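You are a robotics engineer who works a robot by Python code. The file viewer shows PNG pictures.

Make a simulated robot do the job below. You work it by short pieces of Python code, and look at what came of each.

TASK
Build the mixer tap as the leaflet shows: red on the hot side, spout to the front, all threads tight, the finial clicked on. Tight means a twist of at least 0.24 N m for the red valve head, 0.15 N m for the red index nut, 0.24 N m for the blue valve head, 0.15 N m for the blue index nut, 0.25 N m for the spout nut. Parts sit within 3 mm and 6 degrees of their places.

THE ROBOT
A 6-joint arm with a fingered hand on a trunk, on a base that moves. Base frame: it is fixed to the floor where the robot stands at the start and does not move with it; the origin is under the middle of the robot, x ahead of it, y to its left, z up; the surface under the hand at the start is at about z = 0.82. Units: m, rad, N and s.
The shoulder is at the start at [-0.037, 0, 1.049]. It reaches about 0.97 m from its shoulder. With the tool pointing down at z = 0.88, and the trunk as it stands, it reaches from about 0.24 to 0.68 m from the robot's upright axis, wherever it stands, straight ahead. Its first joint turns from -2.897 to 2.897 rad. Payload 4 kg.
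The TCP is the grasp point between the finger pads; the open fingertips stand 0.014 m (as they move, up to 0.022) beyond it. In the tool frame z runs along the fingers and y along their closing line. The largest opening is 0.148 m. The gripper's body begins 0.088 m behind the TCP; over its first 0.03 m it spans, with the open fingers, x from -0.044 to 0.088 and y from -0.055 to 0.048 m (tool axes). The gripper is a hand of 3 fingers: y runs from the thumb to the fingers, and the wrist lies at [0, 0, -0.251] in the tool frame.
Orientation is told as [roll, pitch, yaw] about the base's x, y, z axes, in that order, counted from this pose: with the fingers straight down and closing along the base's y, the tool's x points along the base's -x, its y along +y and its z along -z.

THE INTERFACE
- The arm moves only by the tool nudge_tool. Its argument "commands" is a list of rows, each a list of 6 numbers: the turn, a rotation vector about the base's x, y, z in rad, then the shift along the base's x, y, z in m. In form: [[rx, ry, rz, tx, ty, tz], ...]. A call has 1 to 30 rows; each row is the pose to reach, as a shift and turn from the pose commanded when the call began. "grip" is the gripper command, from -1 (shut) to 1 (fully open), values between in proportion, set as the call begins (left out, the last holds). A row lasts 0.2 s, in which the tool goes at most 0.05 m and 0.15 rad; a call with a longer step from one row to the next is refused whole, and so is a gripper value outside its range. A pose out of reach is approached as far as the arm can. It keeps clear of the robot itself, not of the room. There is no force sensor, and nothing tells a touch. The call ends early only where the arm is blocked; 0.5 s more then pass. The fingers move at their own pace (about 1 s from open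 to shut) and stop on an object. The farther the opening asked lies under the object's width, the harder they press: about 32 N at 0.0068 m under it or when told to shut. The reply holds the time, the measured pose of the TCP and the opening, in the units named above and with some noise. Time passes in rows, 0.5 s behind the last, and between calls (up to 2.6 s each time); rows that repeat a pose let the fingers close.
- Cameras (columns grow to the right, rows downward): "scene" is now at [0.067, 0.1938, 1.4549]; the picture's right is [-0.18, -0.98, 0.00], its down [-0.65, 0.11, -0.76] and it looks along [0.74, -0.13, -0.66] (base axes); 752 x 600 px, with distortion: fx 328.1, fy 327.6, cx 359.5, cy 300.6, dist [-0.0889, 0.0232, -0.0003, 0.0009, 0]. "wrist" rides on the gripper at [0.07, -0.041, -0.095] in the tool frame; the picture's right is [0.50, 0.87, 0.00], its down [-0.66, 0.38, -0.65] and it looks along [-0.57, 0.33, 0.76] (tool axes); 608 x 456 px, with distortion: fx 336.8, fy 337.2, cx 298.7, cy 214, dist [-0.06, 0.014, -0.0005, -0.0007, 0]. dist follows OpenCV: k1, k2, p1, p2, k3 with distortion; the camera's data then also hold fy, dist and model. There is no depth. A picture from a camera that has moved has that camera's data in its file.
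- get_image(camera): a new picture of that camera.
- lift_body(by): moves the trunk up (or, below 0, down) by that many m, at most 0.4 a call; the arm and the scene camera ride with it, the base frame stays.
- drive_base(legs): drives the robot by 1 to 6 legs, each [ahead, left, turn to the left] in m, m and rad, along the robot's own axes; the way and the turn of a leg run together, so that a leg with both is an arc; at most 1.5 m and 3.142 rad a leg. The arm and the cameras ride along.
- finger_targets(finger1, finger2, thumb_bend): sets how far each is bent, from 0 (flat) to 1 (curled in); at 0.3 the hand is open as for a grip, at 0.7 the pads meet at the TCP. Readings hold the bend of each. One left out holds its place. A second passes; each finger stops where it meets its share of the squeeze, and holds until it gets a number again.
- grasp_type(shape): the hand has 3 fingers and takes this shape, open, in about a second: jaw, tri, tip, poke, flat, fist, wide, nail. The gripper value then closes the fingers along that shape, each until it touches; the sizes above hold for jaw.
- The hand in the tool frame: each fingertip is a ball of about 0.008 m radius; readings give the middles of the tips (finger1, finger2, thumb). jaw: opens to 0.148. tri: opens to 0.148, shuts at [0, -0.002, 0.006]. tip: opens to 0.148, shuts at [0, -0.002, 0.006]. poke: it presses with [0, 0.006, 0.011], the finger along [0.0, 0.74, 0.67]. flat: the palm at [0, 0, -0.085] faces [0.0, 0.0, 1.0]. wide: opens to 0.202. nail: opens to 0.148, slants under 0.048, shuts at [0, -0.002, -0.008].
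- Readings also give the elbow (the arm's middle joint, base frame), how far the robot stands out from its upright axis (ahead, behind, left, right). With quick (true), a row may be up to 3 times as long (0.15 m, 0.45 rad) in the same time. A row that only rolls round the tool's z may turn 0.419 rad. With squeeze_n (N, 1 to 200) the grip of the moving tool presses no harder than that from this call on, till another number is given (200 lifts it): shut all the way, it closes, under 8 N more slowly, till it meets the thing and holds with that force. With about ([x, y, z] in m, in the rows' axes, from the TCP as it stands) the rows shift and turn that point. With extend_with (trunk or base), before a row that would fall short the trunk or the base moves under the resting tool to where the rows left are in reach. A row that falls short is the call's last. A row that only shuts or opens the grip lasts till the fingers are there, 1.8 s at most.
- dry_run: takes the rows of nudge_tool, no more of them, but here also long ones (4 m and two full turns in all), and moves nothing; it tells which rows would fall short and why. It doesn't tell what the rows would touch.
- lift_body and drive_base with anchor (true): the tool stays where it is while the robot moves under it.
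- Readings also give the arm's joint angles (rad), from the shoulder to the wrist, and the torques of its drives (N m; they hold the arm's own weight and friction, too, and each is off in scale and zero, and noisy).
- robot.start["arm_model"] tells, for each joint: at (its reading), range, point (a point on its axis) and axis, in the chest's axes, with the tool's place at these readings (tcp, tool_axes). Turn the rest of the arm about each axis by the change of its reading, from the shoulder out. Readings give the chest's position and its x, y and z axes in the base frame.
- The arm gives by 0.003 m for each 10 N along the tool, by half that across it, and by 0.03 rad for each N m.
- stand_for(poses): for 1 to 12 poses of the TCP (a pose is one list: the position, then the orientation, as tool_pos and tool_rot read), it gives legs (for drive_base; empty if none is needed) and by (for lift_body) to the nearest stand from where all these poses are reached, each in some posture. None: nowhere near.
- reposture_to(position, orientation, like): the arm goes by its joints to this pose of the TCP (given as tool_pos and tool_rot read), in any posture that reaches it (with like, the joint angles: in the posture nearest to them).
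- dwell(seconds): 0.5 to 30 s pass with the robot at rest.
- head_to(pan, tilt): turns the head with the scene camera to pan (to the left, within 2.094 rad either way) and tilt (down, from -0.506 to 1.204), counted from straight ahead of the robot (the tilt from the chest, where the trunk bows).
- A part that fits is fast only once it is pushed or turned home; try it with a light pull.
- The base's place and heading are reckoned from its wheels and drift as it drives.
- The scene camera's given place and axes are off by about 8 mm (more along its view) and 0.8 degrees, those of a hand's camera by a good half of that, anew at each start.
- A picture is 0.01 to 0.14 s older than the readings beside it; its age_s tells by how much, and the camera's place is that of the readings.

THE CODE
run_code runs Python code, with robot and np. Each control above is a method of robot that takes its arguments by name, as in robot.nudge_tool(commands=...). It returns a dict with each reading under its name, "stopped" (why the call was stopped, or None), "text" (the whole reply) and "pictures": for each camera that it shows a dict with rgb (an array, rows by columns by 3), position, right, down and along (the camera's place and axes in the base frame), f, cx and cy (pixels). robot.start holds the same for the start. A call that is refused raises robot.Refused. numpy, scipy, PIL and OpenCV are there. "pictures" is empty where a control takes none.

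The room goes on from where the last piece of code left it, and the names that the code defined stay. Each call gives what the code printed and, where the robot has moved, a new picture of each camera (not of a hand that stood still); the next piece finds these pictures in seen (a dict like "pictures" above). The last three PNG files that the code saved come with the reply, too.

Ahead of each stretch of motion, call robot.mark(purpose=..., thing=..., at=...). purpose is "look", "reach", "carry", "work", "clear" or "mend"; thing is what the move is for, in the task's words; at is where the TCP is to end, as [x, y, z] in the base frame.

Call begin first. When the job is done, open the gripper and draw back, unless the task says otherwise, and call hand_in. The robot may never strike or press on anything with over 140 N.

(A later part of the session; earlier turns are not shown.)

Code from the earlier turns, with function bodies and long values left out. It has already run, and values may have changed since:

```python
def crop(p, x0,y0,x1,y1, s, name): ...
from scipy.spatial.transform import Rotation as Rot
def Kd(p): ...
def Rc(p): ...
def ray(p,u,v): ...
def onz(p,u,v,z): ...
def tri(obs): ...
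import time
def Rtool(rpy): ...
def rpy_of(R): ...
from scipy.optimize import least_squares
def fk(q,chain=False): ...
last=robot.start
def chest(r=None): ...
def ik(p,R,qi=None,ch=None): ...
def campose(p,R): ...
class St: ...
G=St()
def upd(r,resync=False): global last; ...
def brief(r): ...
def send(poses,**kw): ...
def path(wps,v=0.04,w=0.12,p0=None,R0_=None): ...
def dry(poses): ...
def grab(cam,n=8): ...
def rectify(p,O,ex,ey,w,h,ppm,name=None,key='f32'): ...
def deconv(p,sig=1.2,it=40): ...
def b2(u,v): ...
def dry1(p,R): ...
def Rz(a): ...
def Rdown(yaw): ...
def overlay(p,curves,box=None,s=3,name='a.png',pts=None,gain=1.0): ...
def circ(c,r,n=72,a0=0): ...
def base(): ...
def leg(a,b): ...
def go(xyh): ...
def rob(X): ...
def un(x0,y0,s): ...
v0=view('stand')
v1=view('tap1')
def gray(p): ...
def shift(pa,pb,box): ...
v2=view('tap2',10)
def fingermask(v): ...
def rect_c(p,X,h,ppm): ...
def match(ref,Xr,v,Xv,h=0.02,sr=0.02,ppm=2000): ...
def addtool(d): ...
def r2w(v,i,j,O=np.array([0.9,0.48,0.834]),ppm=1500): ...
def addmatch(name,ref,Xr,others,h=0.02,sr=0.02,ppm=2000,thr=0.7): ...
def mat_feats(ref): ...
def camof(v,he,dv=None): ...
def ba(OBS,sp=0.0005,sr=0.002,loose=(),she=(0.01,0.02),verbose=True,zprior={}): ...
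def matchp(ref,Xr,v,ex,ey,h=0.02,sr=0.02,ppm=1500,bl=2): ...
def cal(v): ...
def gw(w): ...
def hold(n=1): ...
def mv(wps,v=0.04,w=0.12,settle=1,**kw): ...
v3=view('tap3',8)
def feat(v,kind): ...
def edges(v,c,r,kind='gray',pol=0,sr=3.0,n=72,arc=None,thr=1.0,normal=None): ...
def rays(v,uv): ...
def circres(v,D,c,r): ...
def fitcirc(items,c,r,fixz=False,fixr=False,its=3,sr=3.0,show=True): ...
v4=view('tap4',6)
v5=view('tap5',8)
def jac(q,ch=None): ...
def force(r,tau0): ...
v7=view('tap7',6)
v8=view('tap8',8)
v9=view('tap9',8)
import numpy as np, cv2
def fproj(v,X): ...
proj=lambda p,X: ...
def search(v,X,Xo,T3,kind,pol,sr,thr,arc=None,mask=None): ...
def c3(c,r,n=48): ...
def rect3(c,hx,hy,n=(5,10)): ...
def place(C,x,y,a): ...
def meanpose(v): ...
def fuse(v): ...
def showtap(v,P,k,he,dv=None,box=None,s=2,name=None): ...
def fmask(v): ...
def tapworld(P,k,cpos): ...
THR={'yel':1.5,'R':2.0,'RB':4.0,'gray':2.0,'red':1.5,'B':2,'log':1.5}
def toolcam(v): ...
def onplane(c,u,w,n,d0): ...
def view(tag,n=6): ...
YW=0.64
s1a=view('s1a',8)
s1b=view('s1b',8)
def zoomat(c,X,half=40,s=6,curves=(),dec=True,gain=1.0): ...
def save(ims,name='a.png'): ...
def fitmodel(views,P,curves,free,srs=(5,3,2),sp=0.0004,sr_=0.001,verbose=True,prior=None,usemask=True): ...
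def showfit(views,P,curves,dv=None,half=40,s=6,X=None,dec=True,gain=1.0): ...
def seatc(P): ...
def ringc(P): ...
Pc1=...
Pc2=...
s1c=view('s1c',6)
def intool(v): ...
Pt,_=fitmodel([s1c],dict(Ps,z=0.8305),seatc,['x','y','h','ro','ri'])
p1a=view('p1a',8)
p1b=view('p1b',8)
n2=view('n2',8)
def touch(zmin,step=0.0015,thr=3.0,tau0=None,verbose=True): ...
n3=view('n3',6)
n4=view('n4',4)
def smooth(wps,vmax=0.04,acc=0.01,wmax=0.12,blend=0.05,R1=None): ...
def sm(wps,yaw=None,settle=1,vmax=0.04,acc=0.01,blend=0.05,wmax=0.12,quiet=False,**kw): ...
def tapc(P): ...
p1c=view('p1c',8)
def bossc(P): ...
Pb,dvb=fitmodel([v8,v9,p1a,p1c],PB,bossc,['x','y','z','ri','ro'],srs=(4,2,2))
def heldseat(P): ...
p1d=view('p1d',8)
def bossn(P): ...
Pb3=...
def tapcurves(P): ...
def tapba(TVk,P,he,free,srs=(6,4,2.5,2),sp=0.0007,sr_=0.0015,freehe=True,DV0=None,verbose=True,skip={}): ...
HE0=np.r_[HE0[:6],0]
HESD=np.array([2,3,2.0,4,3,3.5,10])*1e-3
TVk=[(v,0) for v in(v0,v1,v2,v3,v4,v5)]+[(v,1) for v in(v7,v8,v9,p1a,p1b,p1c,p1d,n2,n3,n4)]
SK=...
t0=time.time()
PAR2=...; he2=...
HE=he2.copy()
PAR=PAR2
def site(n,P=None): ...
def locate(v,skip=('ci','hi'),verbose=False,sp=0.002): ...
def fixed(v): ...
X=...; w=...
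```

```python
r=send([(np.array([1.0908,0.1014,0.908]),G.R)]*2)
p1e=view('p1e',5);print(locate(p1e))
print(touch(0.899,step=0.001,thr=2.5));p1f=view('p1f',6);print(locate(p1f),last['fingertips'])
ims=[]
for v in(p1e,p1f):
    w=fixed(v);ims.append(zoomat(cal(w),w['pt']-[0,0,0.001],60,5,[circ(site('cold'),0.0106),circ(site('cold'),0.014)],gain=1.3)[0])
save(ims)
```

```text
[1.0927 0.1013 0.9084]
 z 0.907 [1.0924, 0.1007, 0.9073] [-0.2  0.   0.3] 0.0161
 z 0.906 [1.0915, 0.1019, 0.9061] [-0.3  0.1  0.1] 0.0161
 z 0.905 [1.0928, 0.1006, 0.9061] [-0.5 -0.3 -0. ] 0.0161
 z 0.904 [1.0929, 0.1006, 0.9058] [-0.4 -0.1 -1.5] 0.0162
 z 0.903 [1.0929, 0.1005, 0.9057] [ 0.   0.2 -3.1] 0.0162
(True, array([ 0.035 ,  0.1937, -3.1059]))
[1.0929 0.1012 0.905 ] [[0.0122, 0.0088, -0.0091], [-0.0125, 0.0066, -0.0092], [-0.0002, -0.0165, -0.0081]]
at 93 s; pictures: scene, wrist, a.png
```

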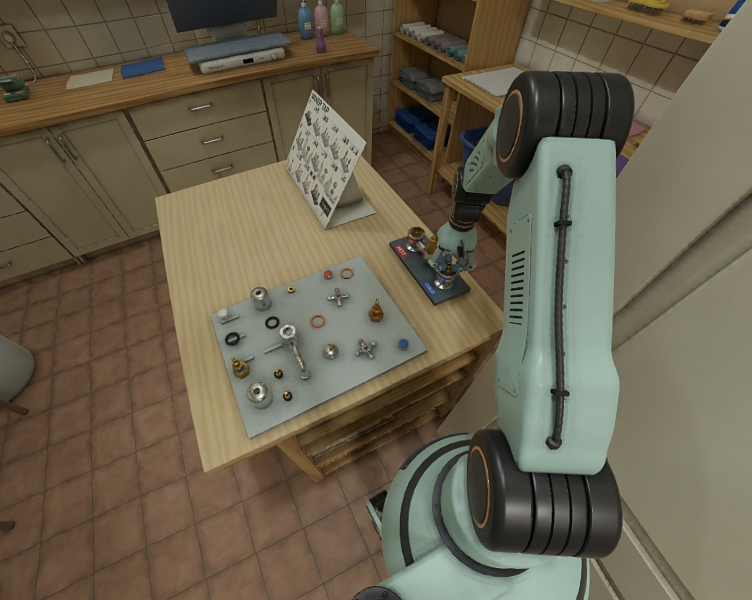

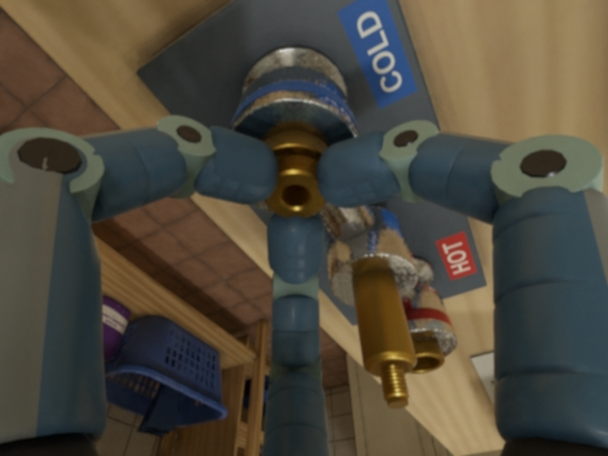

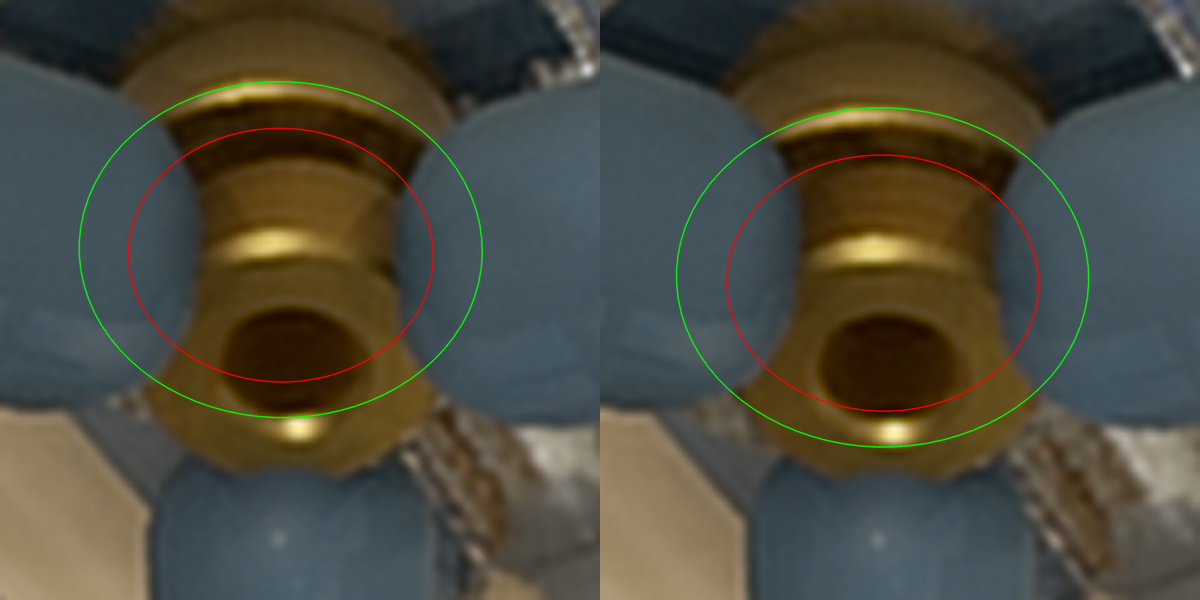

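```python
r=send([(np.array([1.0925,0.1007,0.9045]),G.R)]*2)
p1g=view('p1g',6);print(locate(p1g),last['joint torques'])
w=fixed(p1g);save([zoomat(cal(w),w['pt']-[0,0,0.001],60,5,[circ(site('cold'),0.0106),circ(site('cold'),0.014)],gain=1.3)[0]])
```

```text
[1.0942 0.1006 0.9047] [0.55, -22.39, 0.45, -5.15, -0.13, -0.09, -0.02]
at 94 s; pictures: scene, wrist, a.png
```

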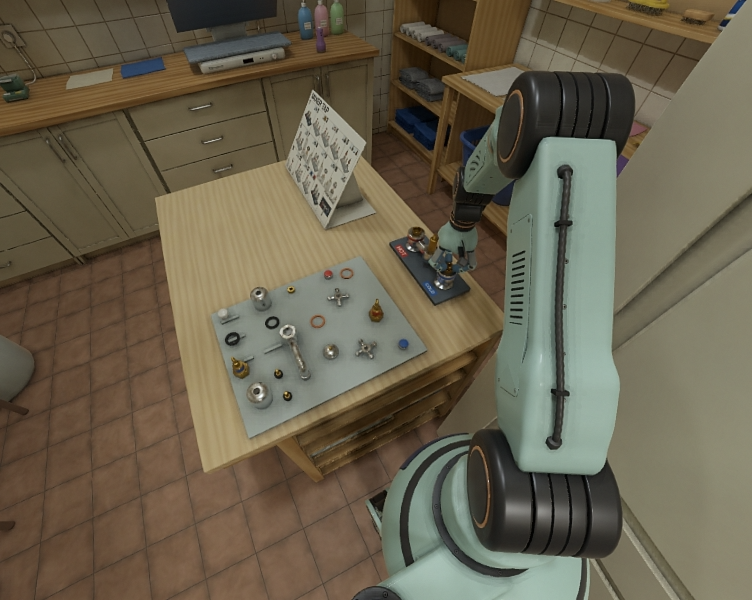

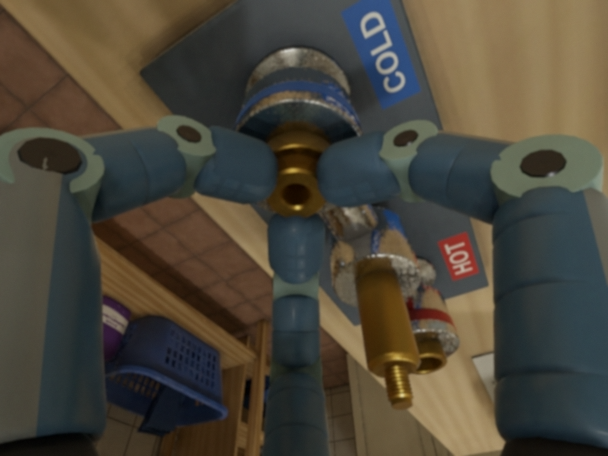

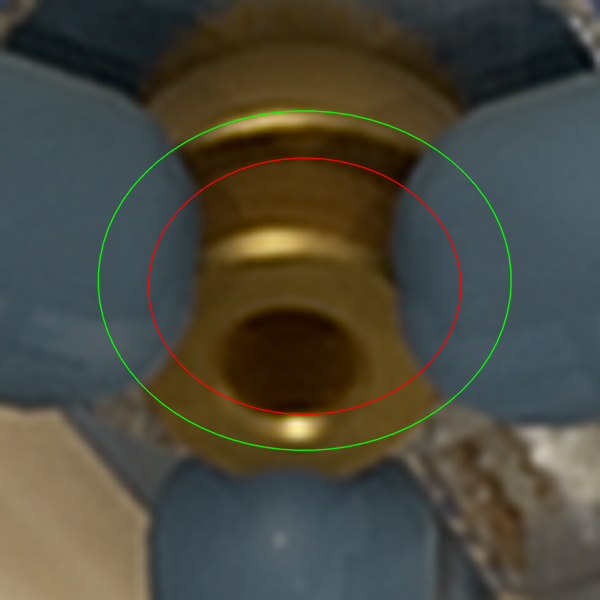

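```python
r=send([(np.array([1.0917,0.101,0.9038]),G.R)]*2)
p1h=view('p1h',4);print(locate(p1h),last['joint torques'])
r=send(hold(3),grip=gw(0.03));print(brief(r))
p1i=view('p1i',6);print(locate(p1i),last['joint torques'])
ims=[]
for v in(p1h,p1i):
    w=fixed(v);ims.append(zoomat(cal(w),w['pt']-[0,0,0.001],60,5,[circ(site('cold'),0.0106),circ(site('cold'),0.014)],gain=1.3)[0])
save(ims)
```

```text
[1.0935 0.1009 0.9047] [0.7, -20.2, 0.43, -4.56, 0.07, -0.12, -0.09]
p [1.093  0.1014 0.9029] rpy [ 0.004 -0.002  0.638] w 0.0310 q [ 0.53  0.76  0.    1.64  0.06  0.69 -1.1 ] stop None t 95.8
[1.0935 0.1009 0.9034] [0.47, -22.5, 0.28, -5.29, -0.05, -0.05, -0.04]
at 96 s; pictures: scene, wrist, a.png
```

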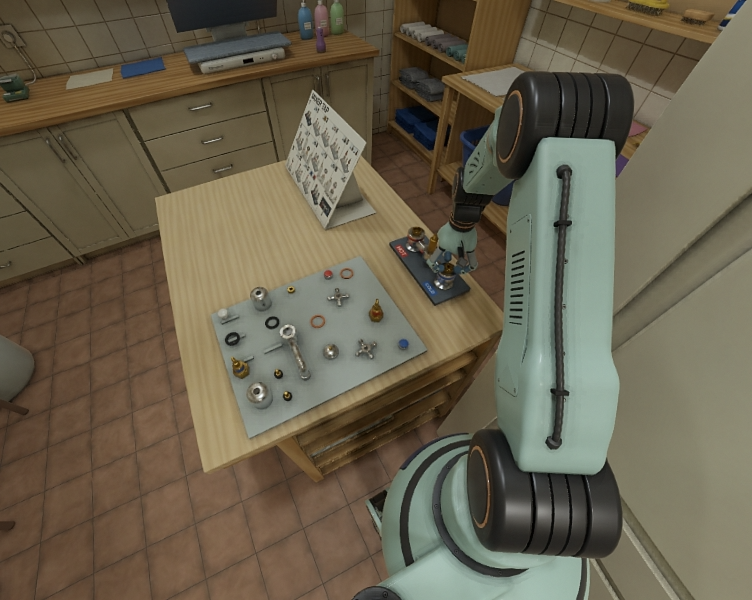

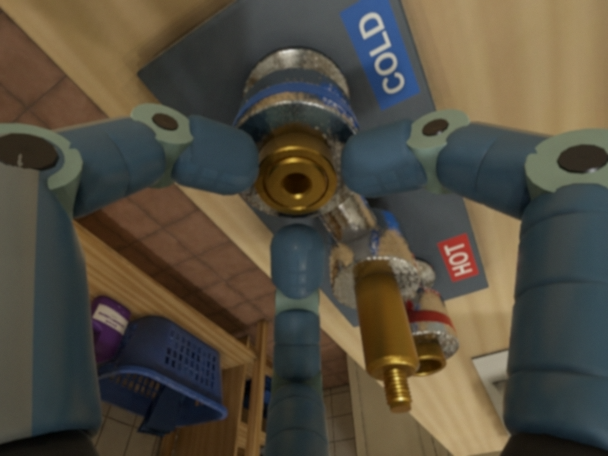

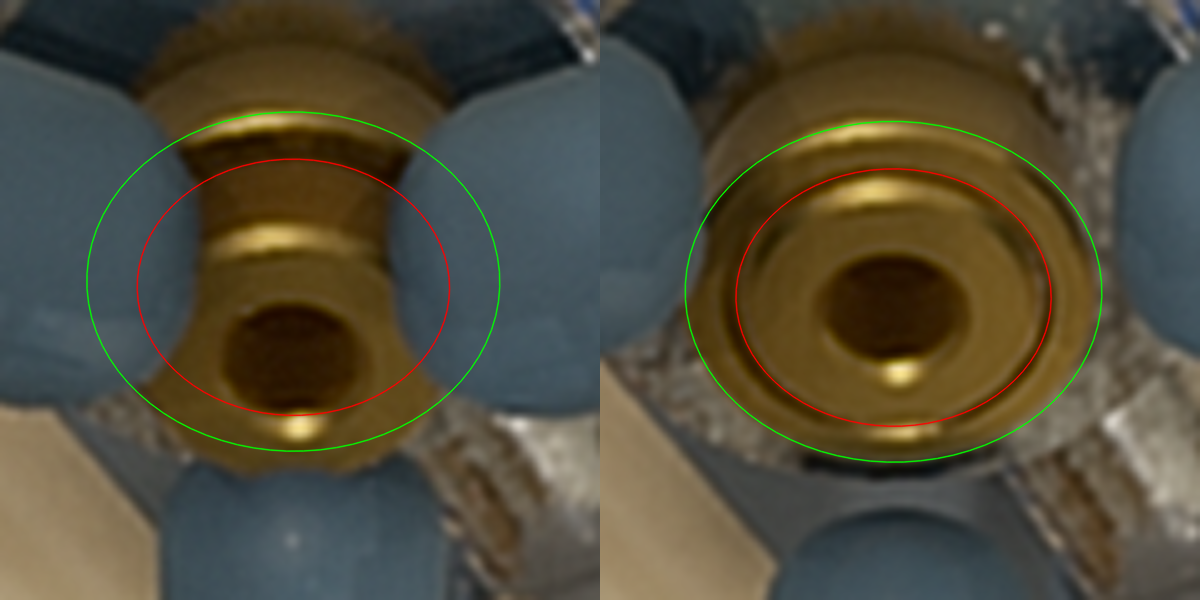

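```python
C0=site('cold')
for v in(p1a,p1c,v9): locate(v)
def botc(P): return {'b':(c3([C0[0],C0[1],P['z']],P['r'],72),'R',-1,[(30,150)])}
for v in(p1a,p1c): Pbb,_=fitmodel([fixed(v)],dict(z=0.8985,r=0.0106),botc,['z'],srs=(4,2))
def topc(P): return {'h':(c3([P['x'],P['y'],P['z']],P['r'],72),'R',1,None),'o':(c3([P['x'],P['y'],P['z']],0.0098,72),'R',-1,[(20,160)])}
Pst,_=fitmodel([fixed(p1i)],dict(x=C0[0],y=C0[1],z=0.9065,r=0.0048),topc,['z','r'],srs=(4,2))
save(showfit([fixed(p1c)],Pbb,botc,half=45,gain=1.3)+showfit([fixed(p1i)],Pst,topc,half=45,gain=1.3))
```

```text
p1a  {'b': (6, 0.1)}
z=897.28(0.37)
   p1c  {'b': (22, 0.14)}
z=896.97(0.14)
   p1i  {'h': (68, 0.29), 'o': (23, 0.41)}
z=905.29(0.05) r=4.53(0.03)
at 96 s; pictures: a.png
```

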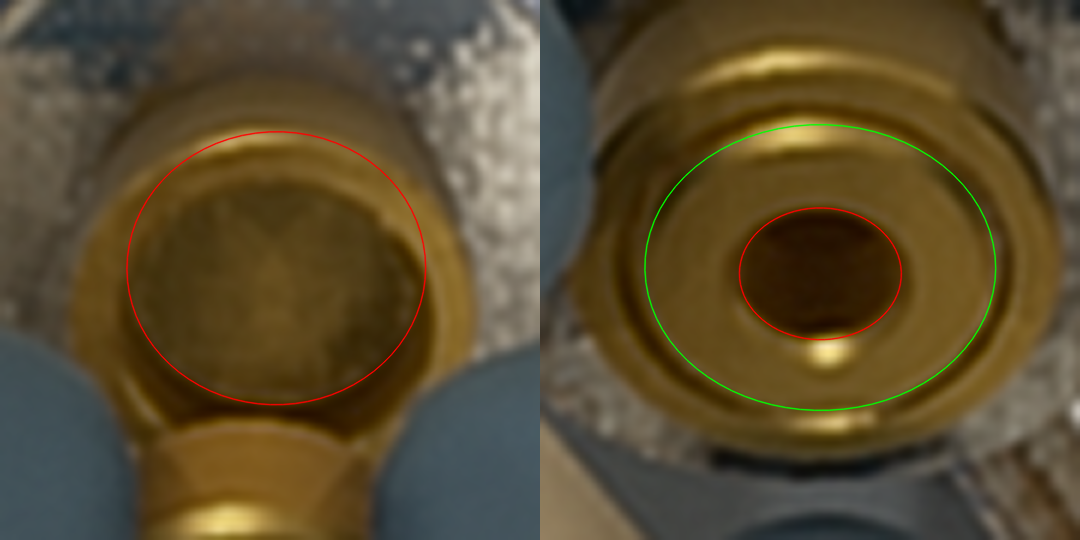

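```python
X=onz(cal(s1c),377.5,271,0.839);P2,dv=fitmodel([s1a,s1b,s1c],dict(Pt,x=X[0],y=X[1],z=0.831,h=0.0083,ro=0.01),seatc,['x','y','z','h','ri'])
Pm,dv=fitmodel([s1a,s1b,s1c],dict(Pt,z=0.831,h=0.0083,ro=0.01),seatc,['x','y','z','h','ri'])
def nailoff(yaw,d=0.0013): return d*np.array([np.sin(yaw),-np.cos(yaw),0])   # grip centre minus TCP
robot.mark(purpose='reach',thing='second valve seat',at=[P2['x'],P2['y'],0.831])
T=np.array([P2['x'],P2['y'],0.86])-nailoff(YW)
r=sm([G.p+[0,0,0.07],[0.76,0.2,0.95],T+[0,0,0.05],T],vmax=0.045,acc=0.012,settle=2,grip=gw(0.032));s2a=view('s2a',6)
P2b,_=fitmodel([s2a],dict(P2,z=0.831),seatc,['x','y'])
print((np.array([P2b['x'],P2b['y'],0])-nailoff(YW)-s2a['pt'])*1000)
```

```text
s1a [-0.3  0.9  0.6  0.8  0.2  0.1] {'top': (24, 0.22), 'hole': (48, 0.21), 'bot': (19, 0.22)}
   s1b [ 0.2 -0.6 -0.3 -0.1 -0.1 -0. ] {'top': (25, 0.35), 'hole': (48, 0.4), 'bot': (19, 0.09)}
   s1c [ 0.1 -0.4 -0.3  0.  -0.1 -0. ] {'top': (25, 0.21), 'hole': (48, 0.54), 'bot': (19, 0.09)}
x=683.28(0.26) y=223.81(0.81) z=821.82(0.92) h=9.35(0.19) ri=4.72(0.05)
   s1a [-0.2 -0.1  0.2 -0.   0.1 -0. ] {'top': (25, 0.29), 'hole': (48, 0.5), 'bot': (16, 0.52)}
   s1b [ 0.1 -0.4 -0.2 -0.  -0.  -0. ] {'top': (25, 0.12), 'hole': (48, 0.6), 'bot': (18, 0.16)}
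   s1c [0.1 0.5 0.1 0.  0.  0. ] {'top': (25, 0.29), 'hole': (47, 0.68), 'bot': (19, 0.23)}
x=695.68(0.27) y=150.34(0.36) z=828.97(0.76) h=8.37(0.24) ri=4.65(0.04)
18 p [0.6854 0.2244 0.8599] rpy [ 0.004 -0.002  0.638] w 0.0322 q [-0.17  1.08  0.    1.09 -0.02  0.91 -0.34] stop None t 99.5
   s2a  {'hole': (9, 0.39), 'bot': (9, 0.57)}
x=685.10(0.11) y=224.77(0.14)
[  -0.9942    1.0594 -858.8249]
at 100 s; pictures: scene, wrist
```

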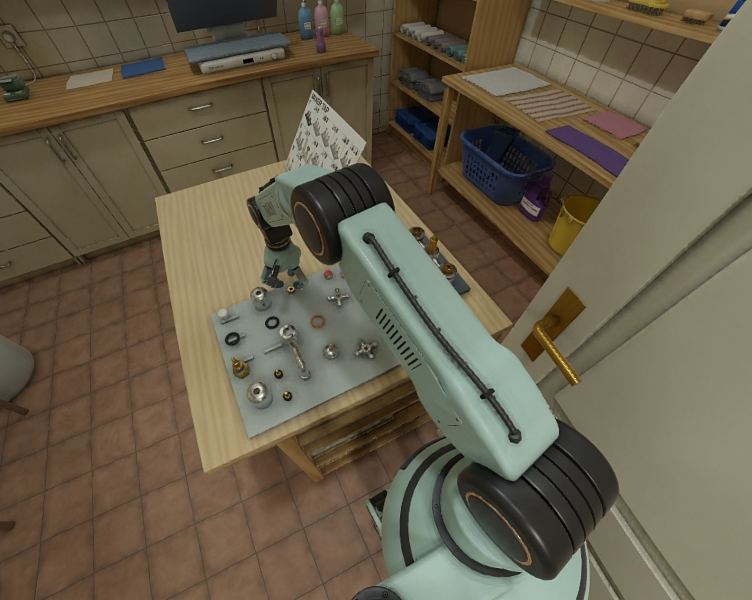

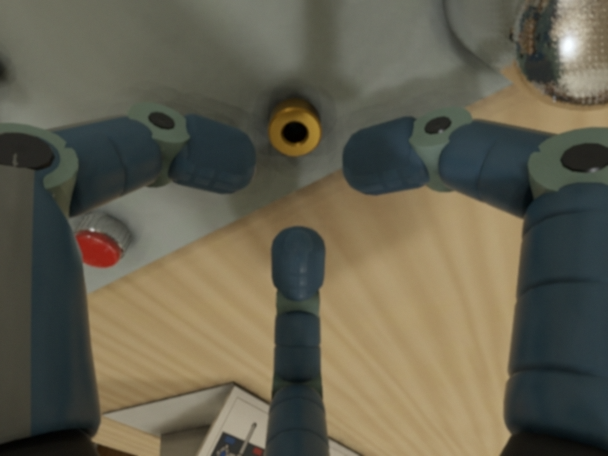

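```python
X=onz(cal(s2a),294.5,131.5,0.839)
P2b,_=fitmodel([s2a],dict(P2,x=X[0],y=X[1],z=0.830,h=0.0083),seatc,['x','y'])
off=G.p-s2a['pt'];print(off*1000)
Y2=1.45
T=np.array([P2b['x'],P2b['y'],0.848])-nailoff(Y2)+[off[0],off[1],0]
r=sm([T+[0,0,0.008],T],yaw=Y2,vmax=0.01,acc=0.005,wmax=0.14,settle=2);s2b=view('s2b',6)
X=onz(cal(s2b),*proj(cal(s2b),[P2b['x'],P2b['y'],0.838])[0],0.838)
P2c,dv=fitmodel([s2a,s2b],P2b,seatc,['x','y','z'],srs=(6,3,2))
print((np.array([P2c['x'],P2c['y'],0])-nailoff(Y2)-s2b['pt']-dv[1,:3])*1000)
```

```text
s2a  {'top': (25, 0.19), 'hole': (48, 0.7), 'bot': (16, 0.16)}
x=683.12(0.05) y=216.17(0.04)
[-2.8166  0.105   1.1751]
10 p [0.6809 0.216  0.8465] rpy [-0.002  0.001  1.452] w 0.0322 q [-0.18  1.08  0.    1.12 -0.02  0.88 -1.14] stop None t 101.6
   s2a [ 0.  -0.1 -0.  -0.1  0.   0. ] {'top': (25, 0.17), 'hole': (48, 0.63), 'bot': (16, 0.11)}
   s2b [-0.   0.1  0.   0.1  0.   0. ] {'top': (25, 0.44), 'hole': (46, 0.35), 'bot': (19, 0.21)}
x=683.02(0.29) y=215.72(0.32) z=830.67(0.40)
[   0.5267   -0.1347 -846.8288]
at 102 s; pictures: scene, wrist
```

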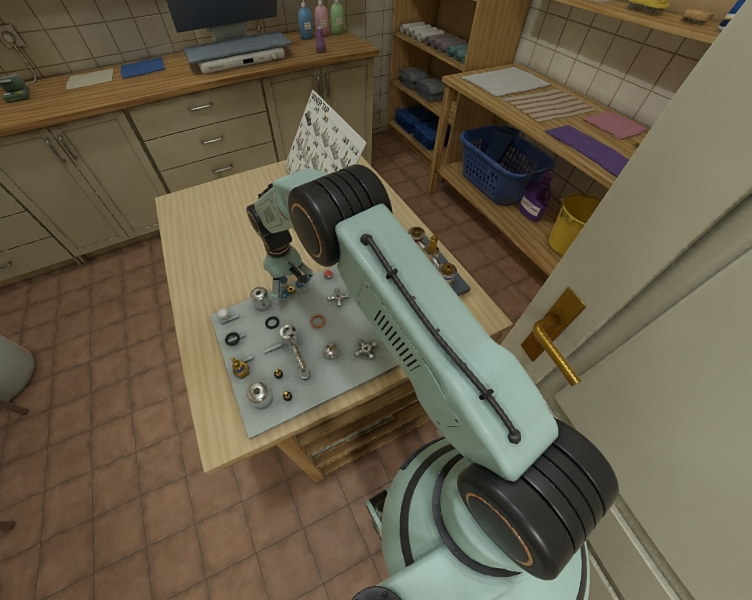

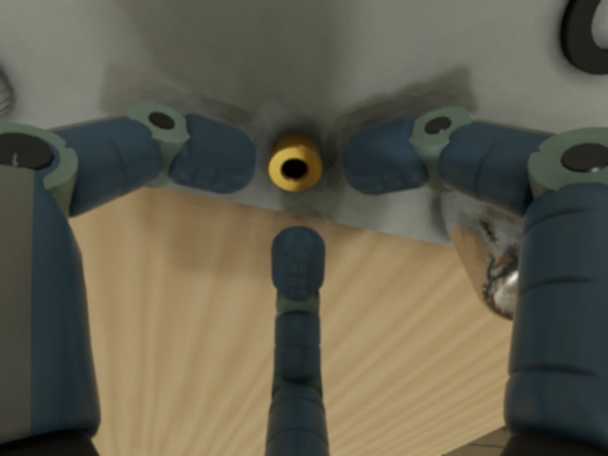

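```python
r=sm([[G.p[0]+0.0005,G.p[1],0.834]],vmax=0.008,acc=0.005,settle=0)
print(touch(0.826,step=0.0015,thr=2.0))
r=send(hold(2),grip=-1,squeeze_n=5);r=send(hold(1));print(brief(r),r['fingertips'])
s2c=view('s2c',4)
robot.mark(purpose='carry',thing='second valve seat',at=list(map(float,site('hot'))))
r=mv([(G.p+[0,0,0.016],None,0.008)],settle=0);print(r['fingertips']);s2d=view('s2d',4)
save([zoomat(cal(v),v['pt']+[0,0,0.003],60,4,gain=1.3)[0] for v in(s2c,s2d)])
```

```text
4 p [0.6808 0.2154 0.8346] rpy [-0.004  0.001  1.453] w 0.0322 q [-0.18  1.1   0.    1.11 -0.02  0.86 -1.14] stop None t 102.8
 z 0.8325 [0.6811, 0.215, 0.8327] [-0.1 -0.1 -0.4] 0.0322
 z 0.831 [0.6806, 0.2167, 0.8309] [ 0.  -0.1 -0.2] 0.0322
 z 0.8295 [0.6818, 0.2161, 0.828] [ 0.  -0.1 -0.1] 0.0322
 z 0.828 [0.6815, 0.2153, 0.8299] [-0.2 -0.6 -2. ] 0.0323
 z 0.8265 [0.6816, 0.2157, 0.8296] [-0.3  0.1 -5.1] 0.0324
(True, array([-0.2854,  0.1348, -5.1292]))
p [0.6815 0.2155 0.8281] rpy [-0.004  0.001  1.453] w 0.0178 q [-0.18  1.12  0.    1.1  -0.02  0.86 -1.14] stop None t 106.8 [[0.0125, 0.0074, -0.0086], [-0.0129, 0.0069, -0.0079], [0.0002, -0.0174, -0.009]]
p [0.6797 0.2161 0.8431] rpy [-0.004 -0.001  1.453] w 0.0162 q [-0.18  1.09  0.    1.11 -0.02  0.87 -1.14] stop None t 107.7
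[[0.0127, 0.0072, -0.0088], [-0.0131, 0.0071, -0.0075], [0.0003, -0.0171, -0.008]]
at 108 s; pictures: scene, wrist, a.png
```

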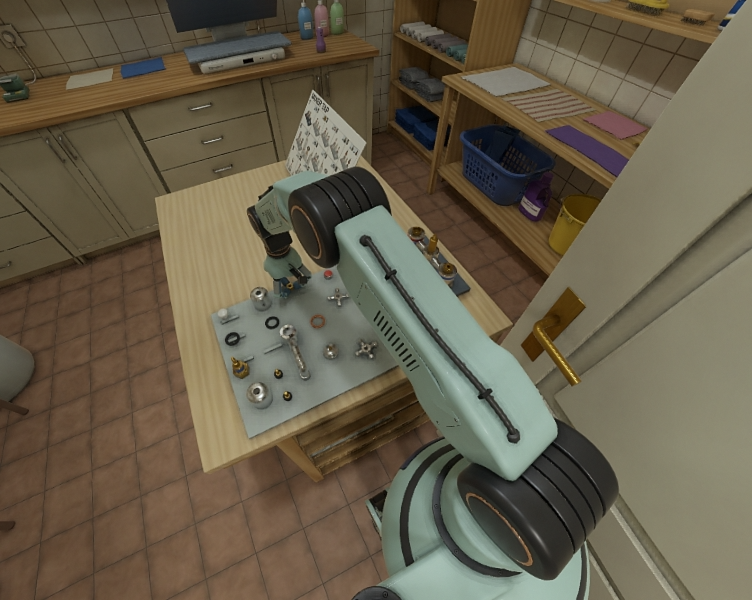

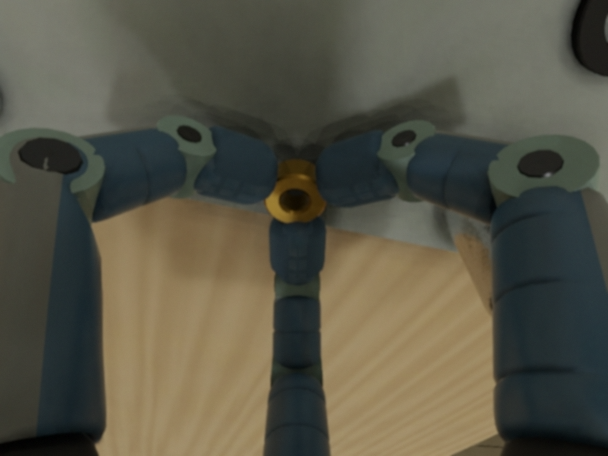

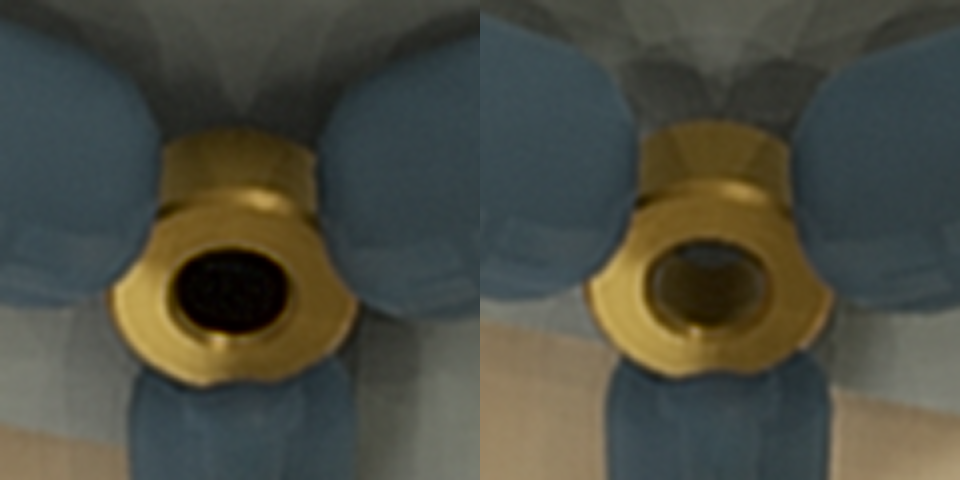

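```python
H=site('hot');YH=0.75
T=np.r_[H[:2],0.925]-nailoff(YH)+[-0.001,0.0005,0]
r=sm([[G.p[0],G.p[1],0.95],[T[0],T[1],0.955],T],yaw=YH,vmax=0.03,acc=0.005,settle=2,blend=0.06);p2a=view('p2a',8)
print(locate(p2a,verbose=True),G.p)
def heldfit(v,tgt,zs=(-0.001,)):
    w=fixed(v)
    def hs(P):
        d=heldseat(P);d['bot']=(d['bot'][0],'gray',-1,[(245,295)]);return d
    Ph,_=fitmodel([w],dict(x=w['pt'][0],y=w['pt'][1],z=w['pt'][2]+0.0,h=0.0083,ro=0.01),hs,['x','y','z'],usemask=False,srs=(5,3,2));print((np.array([Ph['x'],Ph['y'],Ph['z']])-w['pt'])*1000)
    for z in zs:
        Ph,_=fitmodel([w],dict(Ph,z=w['pt'][2]+z),hs,['x','y'],usemask=False,srs=(4,2),verbose=False)
        X=np.array([Ph['x'],Ph['y'],Ph['z']]);print('  seat rel',(X-w['pt'])*1000,'bore - seat',(tgt-X)*1000)
    return X
X=heldfit(p2a,H,(-0.001,0.0005));w=fixed(p2a)
save([zoomat(cal(w),w['pt']-[0,0,0.01],70,5,[circ(H,0.0106),circ(H,0.014),circ(X,0.01),circ(X+[0,0,0.0083],0.01)],gain=1.3)[0]])
```

```text
25 p [1.0747 0.2581 0.9256] rpy [ 0.001 -0.006  0.753] w 0.0159 q [ 0.42  1.1   0.    0.83  0.03  1.15 -1.06] stop None t 112.8
p2a [ 0.4  0.7 -0.1  0.1  0.3 -0.4] {'lh': (26, 0.07), 'pl': (16, 0.12)}

[1.0748 0.2596 0.925 ] [1.073  0.2594 0.925 ]
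   p2a  {'top': (21, 0.34)}
x=1076.92(0.37) y=262.79(1.20) z=921.78(1.26)
[ 2.1081  3.1867 -3.197 ]
  seat rel [ 1.4854  1.1073 -1.    ] bore - seat [ -1.3622  -2.7735 -19.177 ]
  seat rel [ 0.934 -0.167  0.5  ] bore - seat [ -0.8108  -1.4992 -20.677 ]
at 113 s; pictures: scene, wrist, a.png
```

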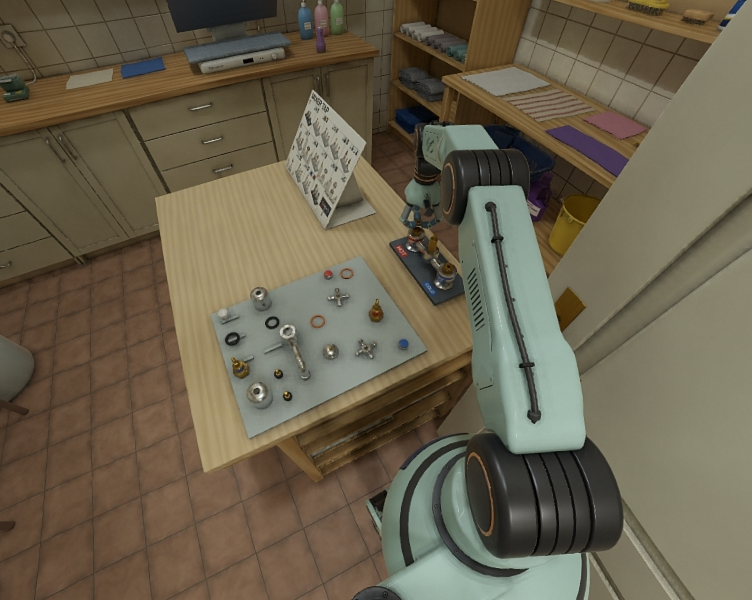

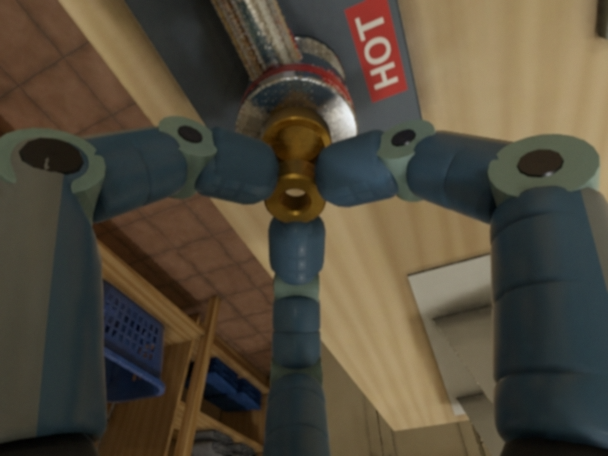

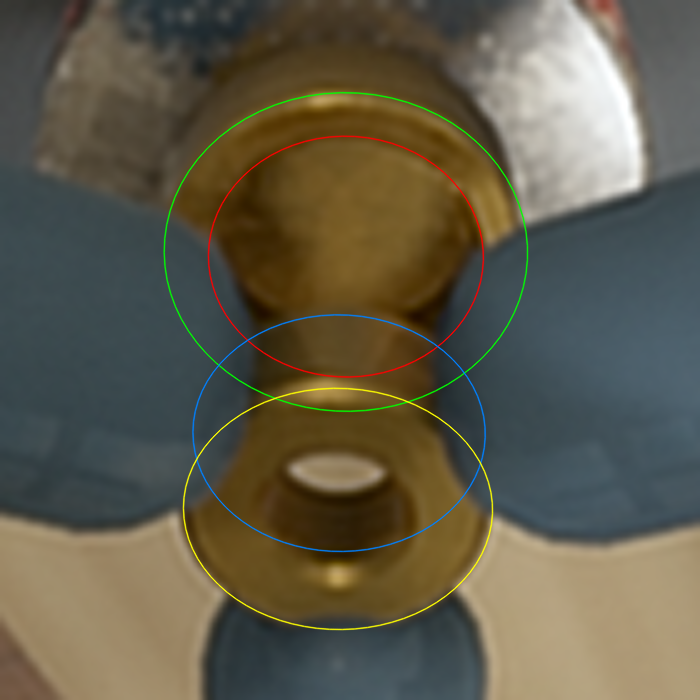

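```python
r=sm([[G.p[0]-0.0002,G.p[1]-0.0011,0.908]],vmax=0.008,acc=0.005,settle=1);p2b=view('p2b',5);print(locate(p2b))
print(touch(0.899,step=0.0013,thr=1.5));p2c=view('p2c',6);print(locate(p2c),last['fingertips'])
ims=[]
for v in(p2b,p2c):
    w=fixed(v);ims.append(zoomat(cal(w),w['pt']-[0,0,0.001],60,5,[circ(H,0.0106),circ(H,0.014)],gain=1.3)[0])
save(ims)
```

```text
5 p [1.0724 0.258  0.9084] rpy [ 0.001 -0.006  0.753] w 0.0159 q [ 0.42  1.13  0.    0.83  0.03  1.12 -1.06] stop None t 114.1
[1.0746 0.2587 0.9071]
 z 0.9067 [1.0741, 0.2575, 0.906] [-0.2 -0.5  0.9] 0.0159
 z 0.9054 [1.0744, 0.2587, 0.9051] [ 0.  -0.   0.2] 0.0159
 z 0.9041 [1.0735, 0.2584, 0.9045] [ 0.2  0.5 -2.2] 0.016
(True, array([ 0.1636,  0.4867, -2.2076]))
[1.0746 0.2585 0.9045] [[0.0127, 0.0072, -0.0088], [-0.0131, 0.0071, -0.0075], [0.0003, -0.0171, -0.008]]
at 116 s; pictures: scene, wrist, a.png
```

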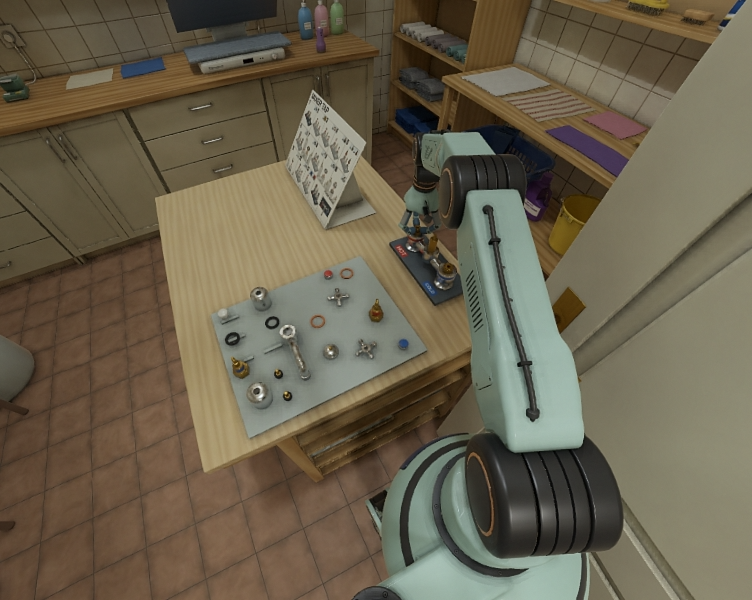

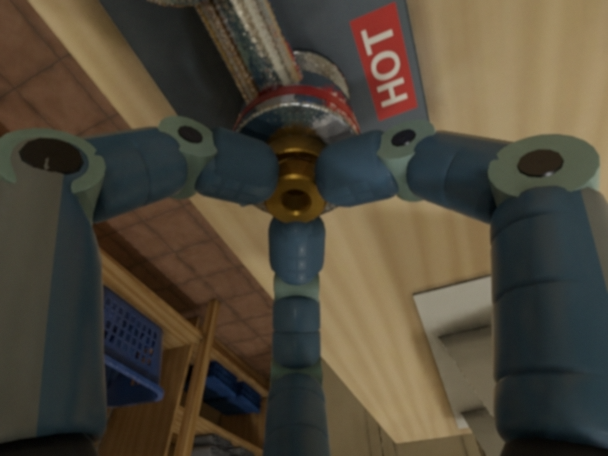

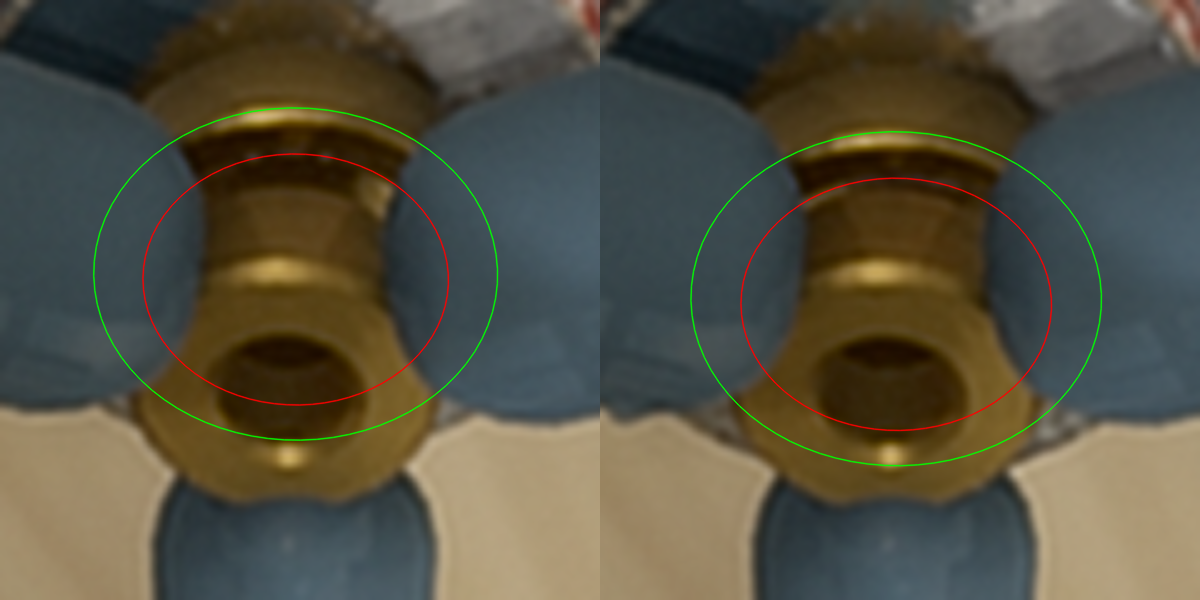

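```python
r=send([(G.p+[0.0002,0.0003,0.0003],G.R)])
r=send(hold(3),grip=gw(0.03));print(brief(r))
p2d=view('p2d',6);print(locate(p2d));w=fixed(p2d)
Pst,_=fitmodel([w],dict(x=H[0],y=H[1],z=0.9055,r=0.0046),topc,['z','r'],srs=(4,2))
save([zoomat(cal(w),w['pt']-[0,0,0.001],60,5,[circ(H,0.0106),circ(H,0.014)],gain=1.3)[0]])
```

```text
p [1.0753 0.2571 0.9036] rpy [ 0.001 -0.006  0.753] w 0.0318 q [ 0.42  1.13  0.    0.83  0.03  1.11 -1.06] stop None t 117.4
[1.0746 0.2586 0.9037]
   p2d  {'h': (64, 0.51), 'o': (31, 0.57)}
z=906.15(0.06) r=4.60(0.04)
at 117 s; pictures: scene, wrist, a.png
```

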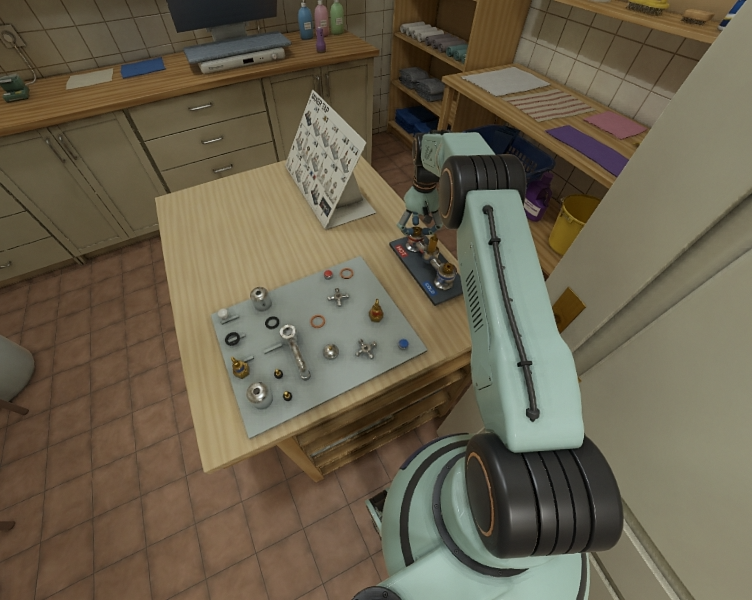

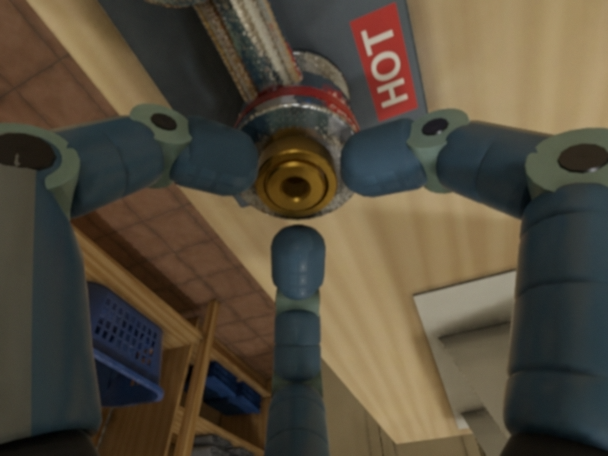

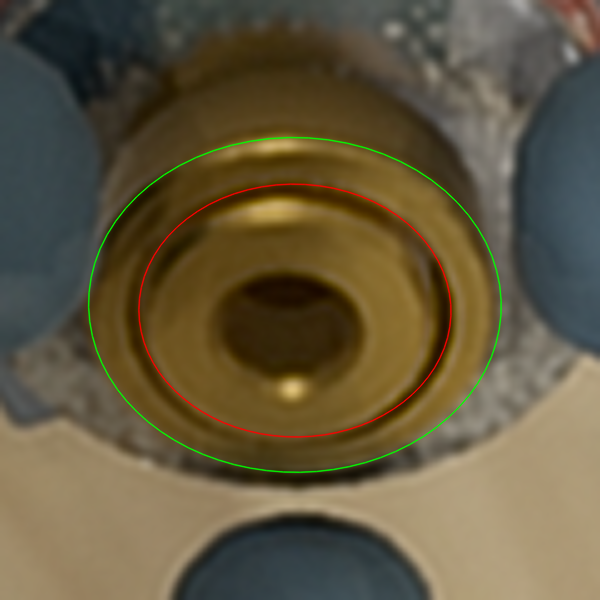

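```python
Pc1,dv=fitmodel([v0,s1a,s1b],dict(Pc1,z=0.8305,h=0.002),ringc,['x','y','h','ro','ri'],srs=(6,4,2))
Pc2,dv=fitmodel([v0,s1a,s1b,s1c],dict(Pc2,z=0.8305,h=0.002),ringc,['x','y','h','ro','ri'],srs=(6,4,2))
Y3=1.25
T=np.array([Pc1['x']-0.001,Pc1['y'],0.85])-nailoff(Y3,0.0005)
robot.mark(purpose='reach',thing='copper washer',at=[Pc1['x'],Pc1['y'],0.83])
r=sm([G.p+[0,0,0.065],[T[0]+0.03,T[1],0.96],T+[0,0,0.04],T],yaw=Y3,vmax=0.04,acc=0.01,settle=2,grip=gw(0.047));c1a=view('c1a',8);print(last['fingertips'])
Pa,_=fitmodel([c1a],Pc1,ringc,['x','y','h','ro','ri'],srs=(6,4,2));print((np.array([Pa['x'],Pa['y'],Pa['z']])-c1a['pt'])*1000)
save(showfit([c1a],Pa,ringc,half=70,s=5))
```

```text
stand [ 0.1  0.   0.1  0.1 -0.2 -0.2] {'top': (22, 0.04), 'bot': (22, 0.06), 'it': (22, 0.17), 'ib': (22, 0.13)}
   s1a [-0.2  0.2 -0.1 -0.1  0.3  0.3] {'top': (23, 0.08), 'bot': (22, 0.07), 'it': (22, 0.12), 'ib': (23, 0.15)}
   s1b [ 0.1 -0.2 -0.2 -0.3  0.4 -0.2] {'top': (20, 0.14), 'bot': (20, 0.1), 'it': (22, 0.07), 'ib': (24, 0.09)}
x=847.32(0.36) y=225.31(0.35) h=1.88(0.17) ro=19.42(0.10) ri=14.02(0.09)
   stand [ 0.2 -0.2 -0.  -0.4 -0.3  0. ] {'top': (22, 0.14), 'bot': (21, 0.11), 'it': (21, 0.11), 'ib': (21, 0.07)}
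   s1a [-0.3 -0.  -0.2  0.1  0.2 -0.1] {'top': (22, 0.07), 'ib': (22, 0.12)}
   s1b [ 0.1 -0.3 -0.3  0.   0.2 -0. ] {'top': (23, 0.16), 'bot': (4, 0.14), 'it': (10, 0.5), 'ib': (23, 0.15)}
   s1c [0.1 0.6 0.  0.  0.1 0.1] {'top': (23, 0.22), 'bot': (6, 0.44), 'it': (14, 0.41), 'ib': (22, 0.18)}
x=727.00(0.23) y=93.69(0.22) h=1.41(0.15) ro=19.72(0.06) ri=14.11(0.04)
15 p [0.8469 0.2246 0.8482] rpy [-0.003  0.003  1.253] w 0.0482 q [ 0.08  1.03  0.    1.23  0.01  0.83 -1.22] stop None t 120.5
[[0.0267, 0.0144, -0.0084], [-0.0272, 0.016, -0.0076], [-0.0003, -0.0328, -0.0076]]
   c1a  {'top': (23, 0.12), 'bot': (20, 0.12), 'it': (20, 0.15), 'ib': (22, 0.14)}
x=848.00(0.05) y=224.03(0.10) h=2.10(0.29) ro=19.42(0.09) ri=14.24(0.06)
[  0.7134  -0.7839 -17.8119]
at 121 s; pictures: scene, wrist, a.png
```

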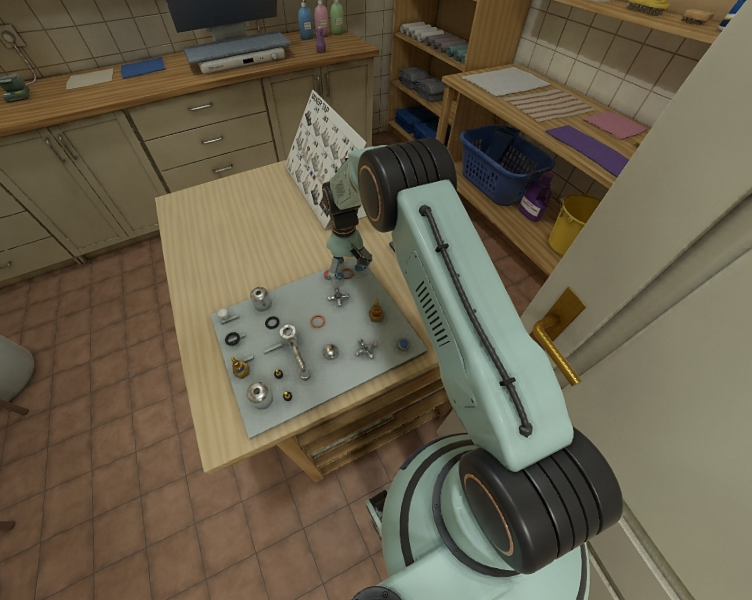

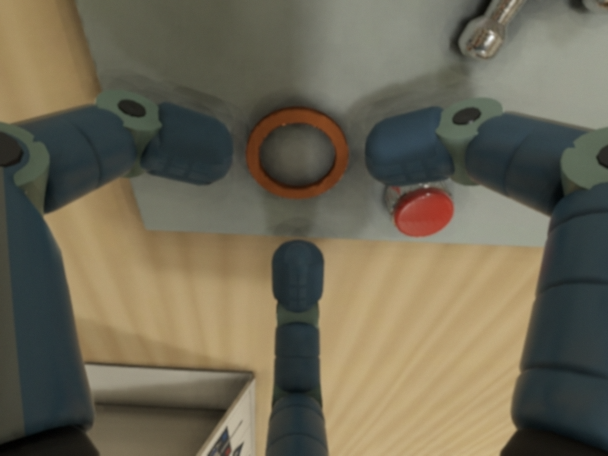

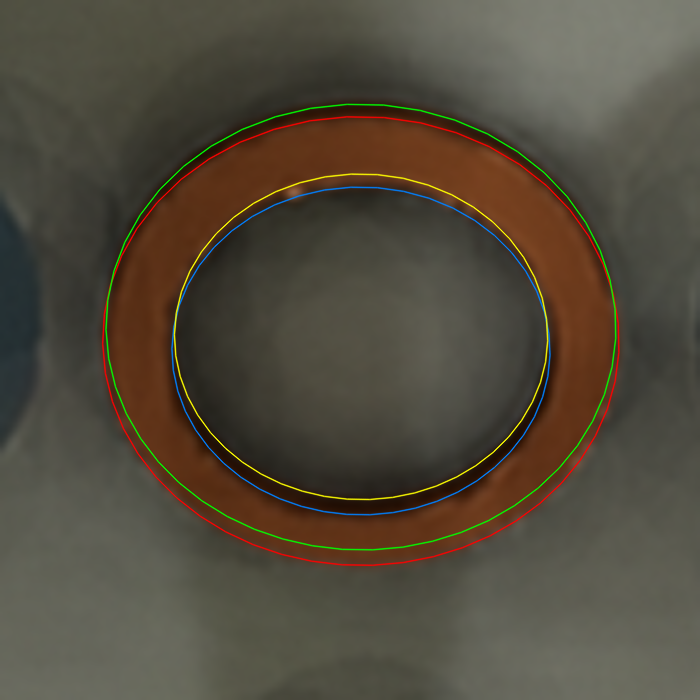

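```python
r=sm([[G.p[0],G.p[1]-0.0004,0.8335]],vmax=0.008,acc=0.005,settle=0)
print(touch(0.826,step=0.0015,thr=2.0));c1b=view('c1b',3)
r=send(hold(2),grip=-1,squeeze_n=5);print(brief(r),r['fingertips']);r=send(hold(1));print(brief(r),r['fingertips'],r['joint torques'])
c1c=view('c1c',4)
robot.mark(purpose='carry',thing='copper washer',at=[float(H[0]),float(H[1]),0.895])
r=mv([(G.p+[0,0,0.016],None,0.008)],settle=0);print(r['fingertips']);c1d=view('c1d',4)
save([zoomat(cal(v),v['pt']+[0,0,0.0],80,3,gain=1.3)[0] for v in(c1b,c1c,c1d)])
```

```text
4 p [0.8467 0.2248 0.8322] rpy [-0.003  0.004  1.253] w 0.0482 q [ 0.08  1.05  0.    1.22  0.01  0.8  -1.22] stop None t 121.7
 z 0.832 [0.8471, 0.2235, 0.8306] [-0.   0.2  0.3] 0.0482
 z 0.8305 [0.8471, 0.2241, 0.8299] [-0.   0.4 -1.3] 0.0482
 z 0.829 [0.8471, 0.2228, 0.8286] [ 0.   0.3 -0.1] 0.0482
 z 0.8275 [0.8459, 0.2229, 0.8281] [ 0.2  0.6 -3.3] 0.0481
(True, array([ 0.1872,  0.6269, -3.2565]))
p [0.8475 0.2247 0.8292] rpy [-0.003  0.003  1.253] w 0.0331 q [ 0.08  1.06  0.    1.22  0.01  0.8  -1.22] stop None t 124.7 [[0.0206, 0.0119, -0.0079], [-0.0207, 0.0116, -0.0081], [0.0001, -0.0245, -0.0079]]
p [0.8474 0.2244 0.8275] rpy [-0.003  0.003  1.253] w 0.0337 q [ 0.08  1.06  0.    1.22  0.01  0.8  -1.22] stop None t 125.1 [[0.0198, 0.0122, -0.0097], [-0.0216, 0.0118, -0.0088], [-0.0004, -0.0247, -0.0094]] [0.29, -24.24, 0.25, -4.71, -0.05, -0.03, -0.06]
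p [0.8477 0.224  0.8435] rpy [-0.003  0.003  1.253] w 0.0330 q [ 0.08  1.03  0.    1.23  0.01  0.81 -1.22] stop None t 125.9
[[0.0198, 0.0122, -0.0097], [-0.0208, 0.012, -0.0075], [-0.0004, -0.0247, -0.0094]]
at 126 s; pictures: scene, wrist, a.png
```

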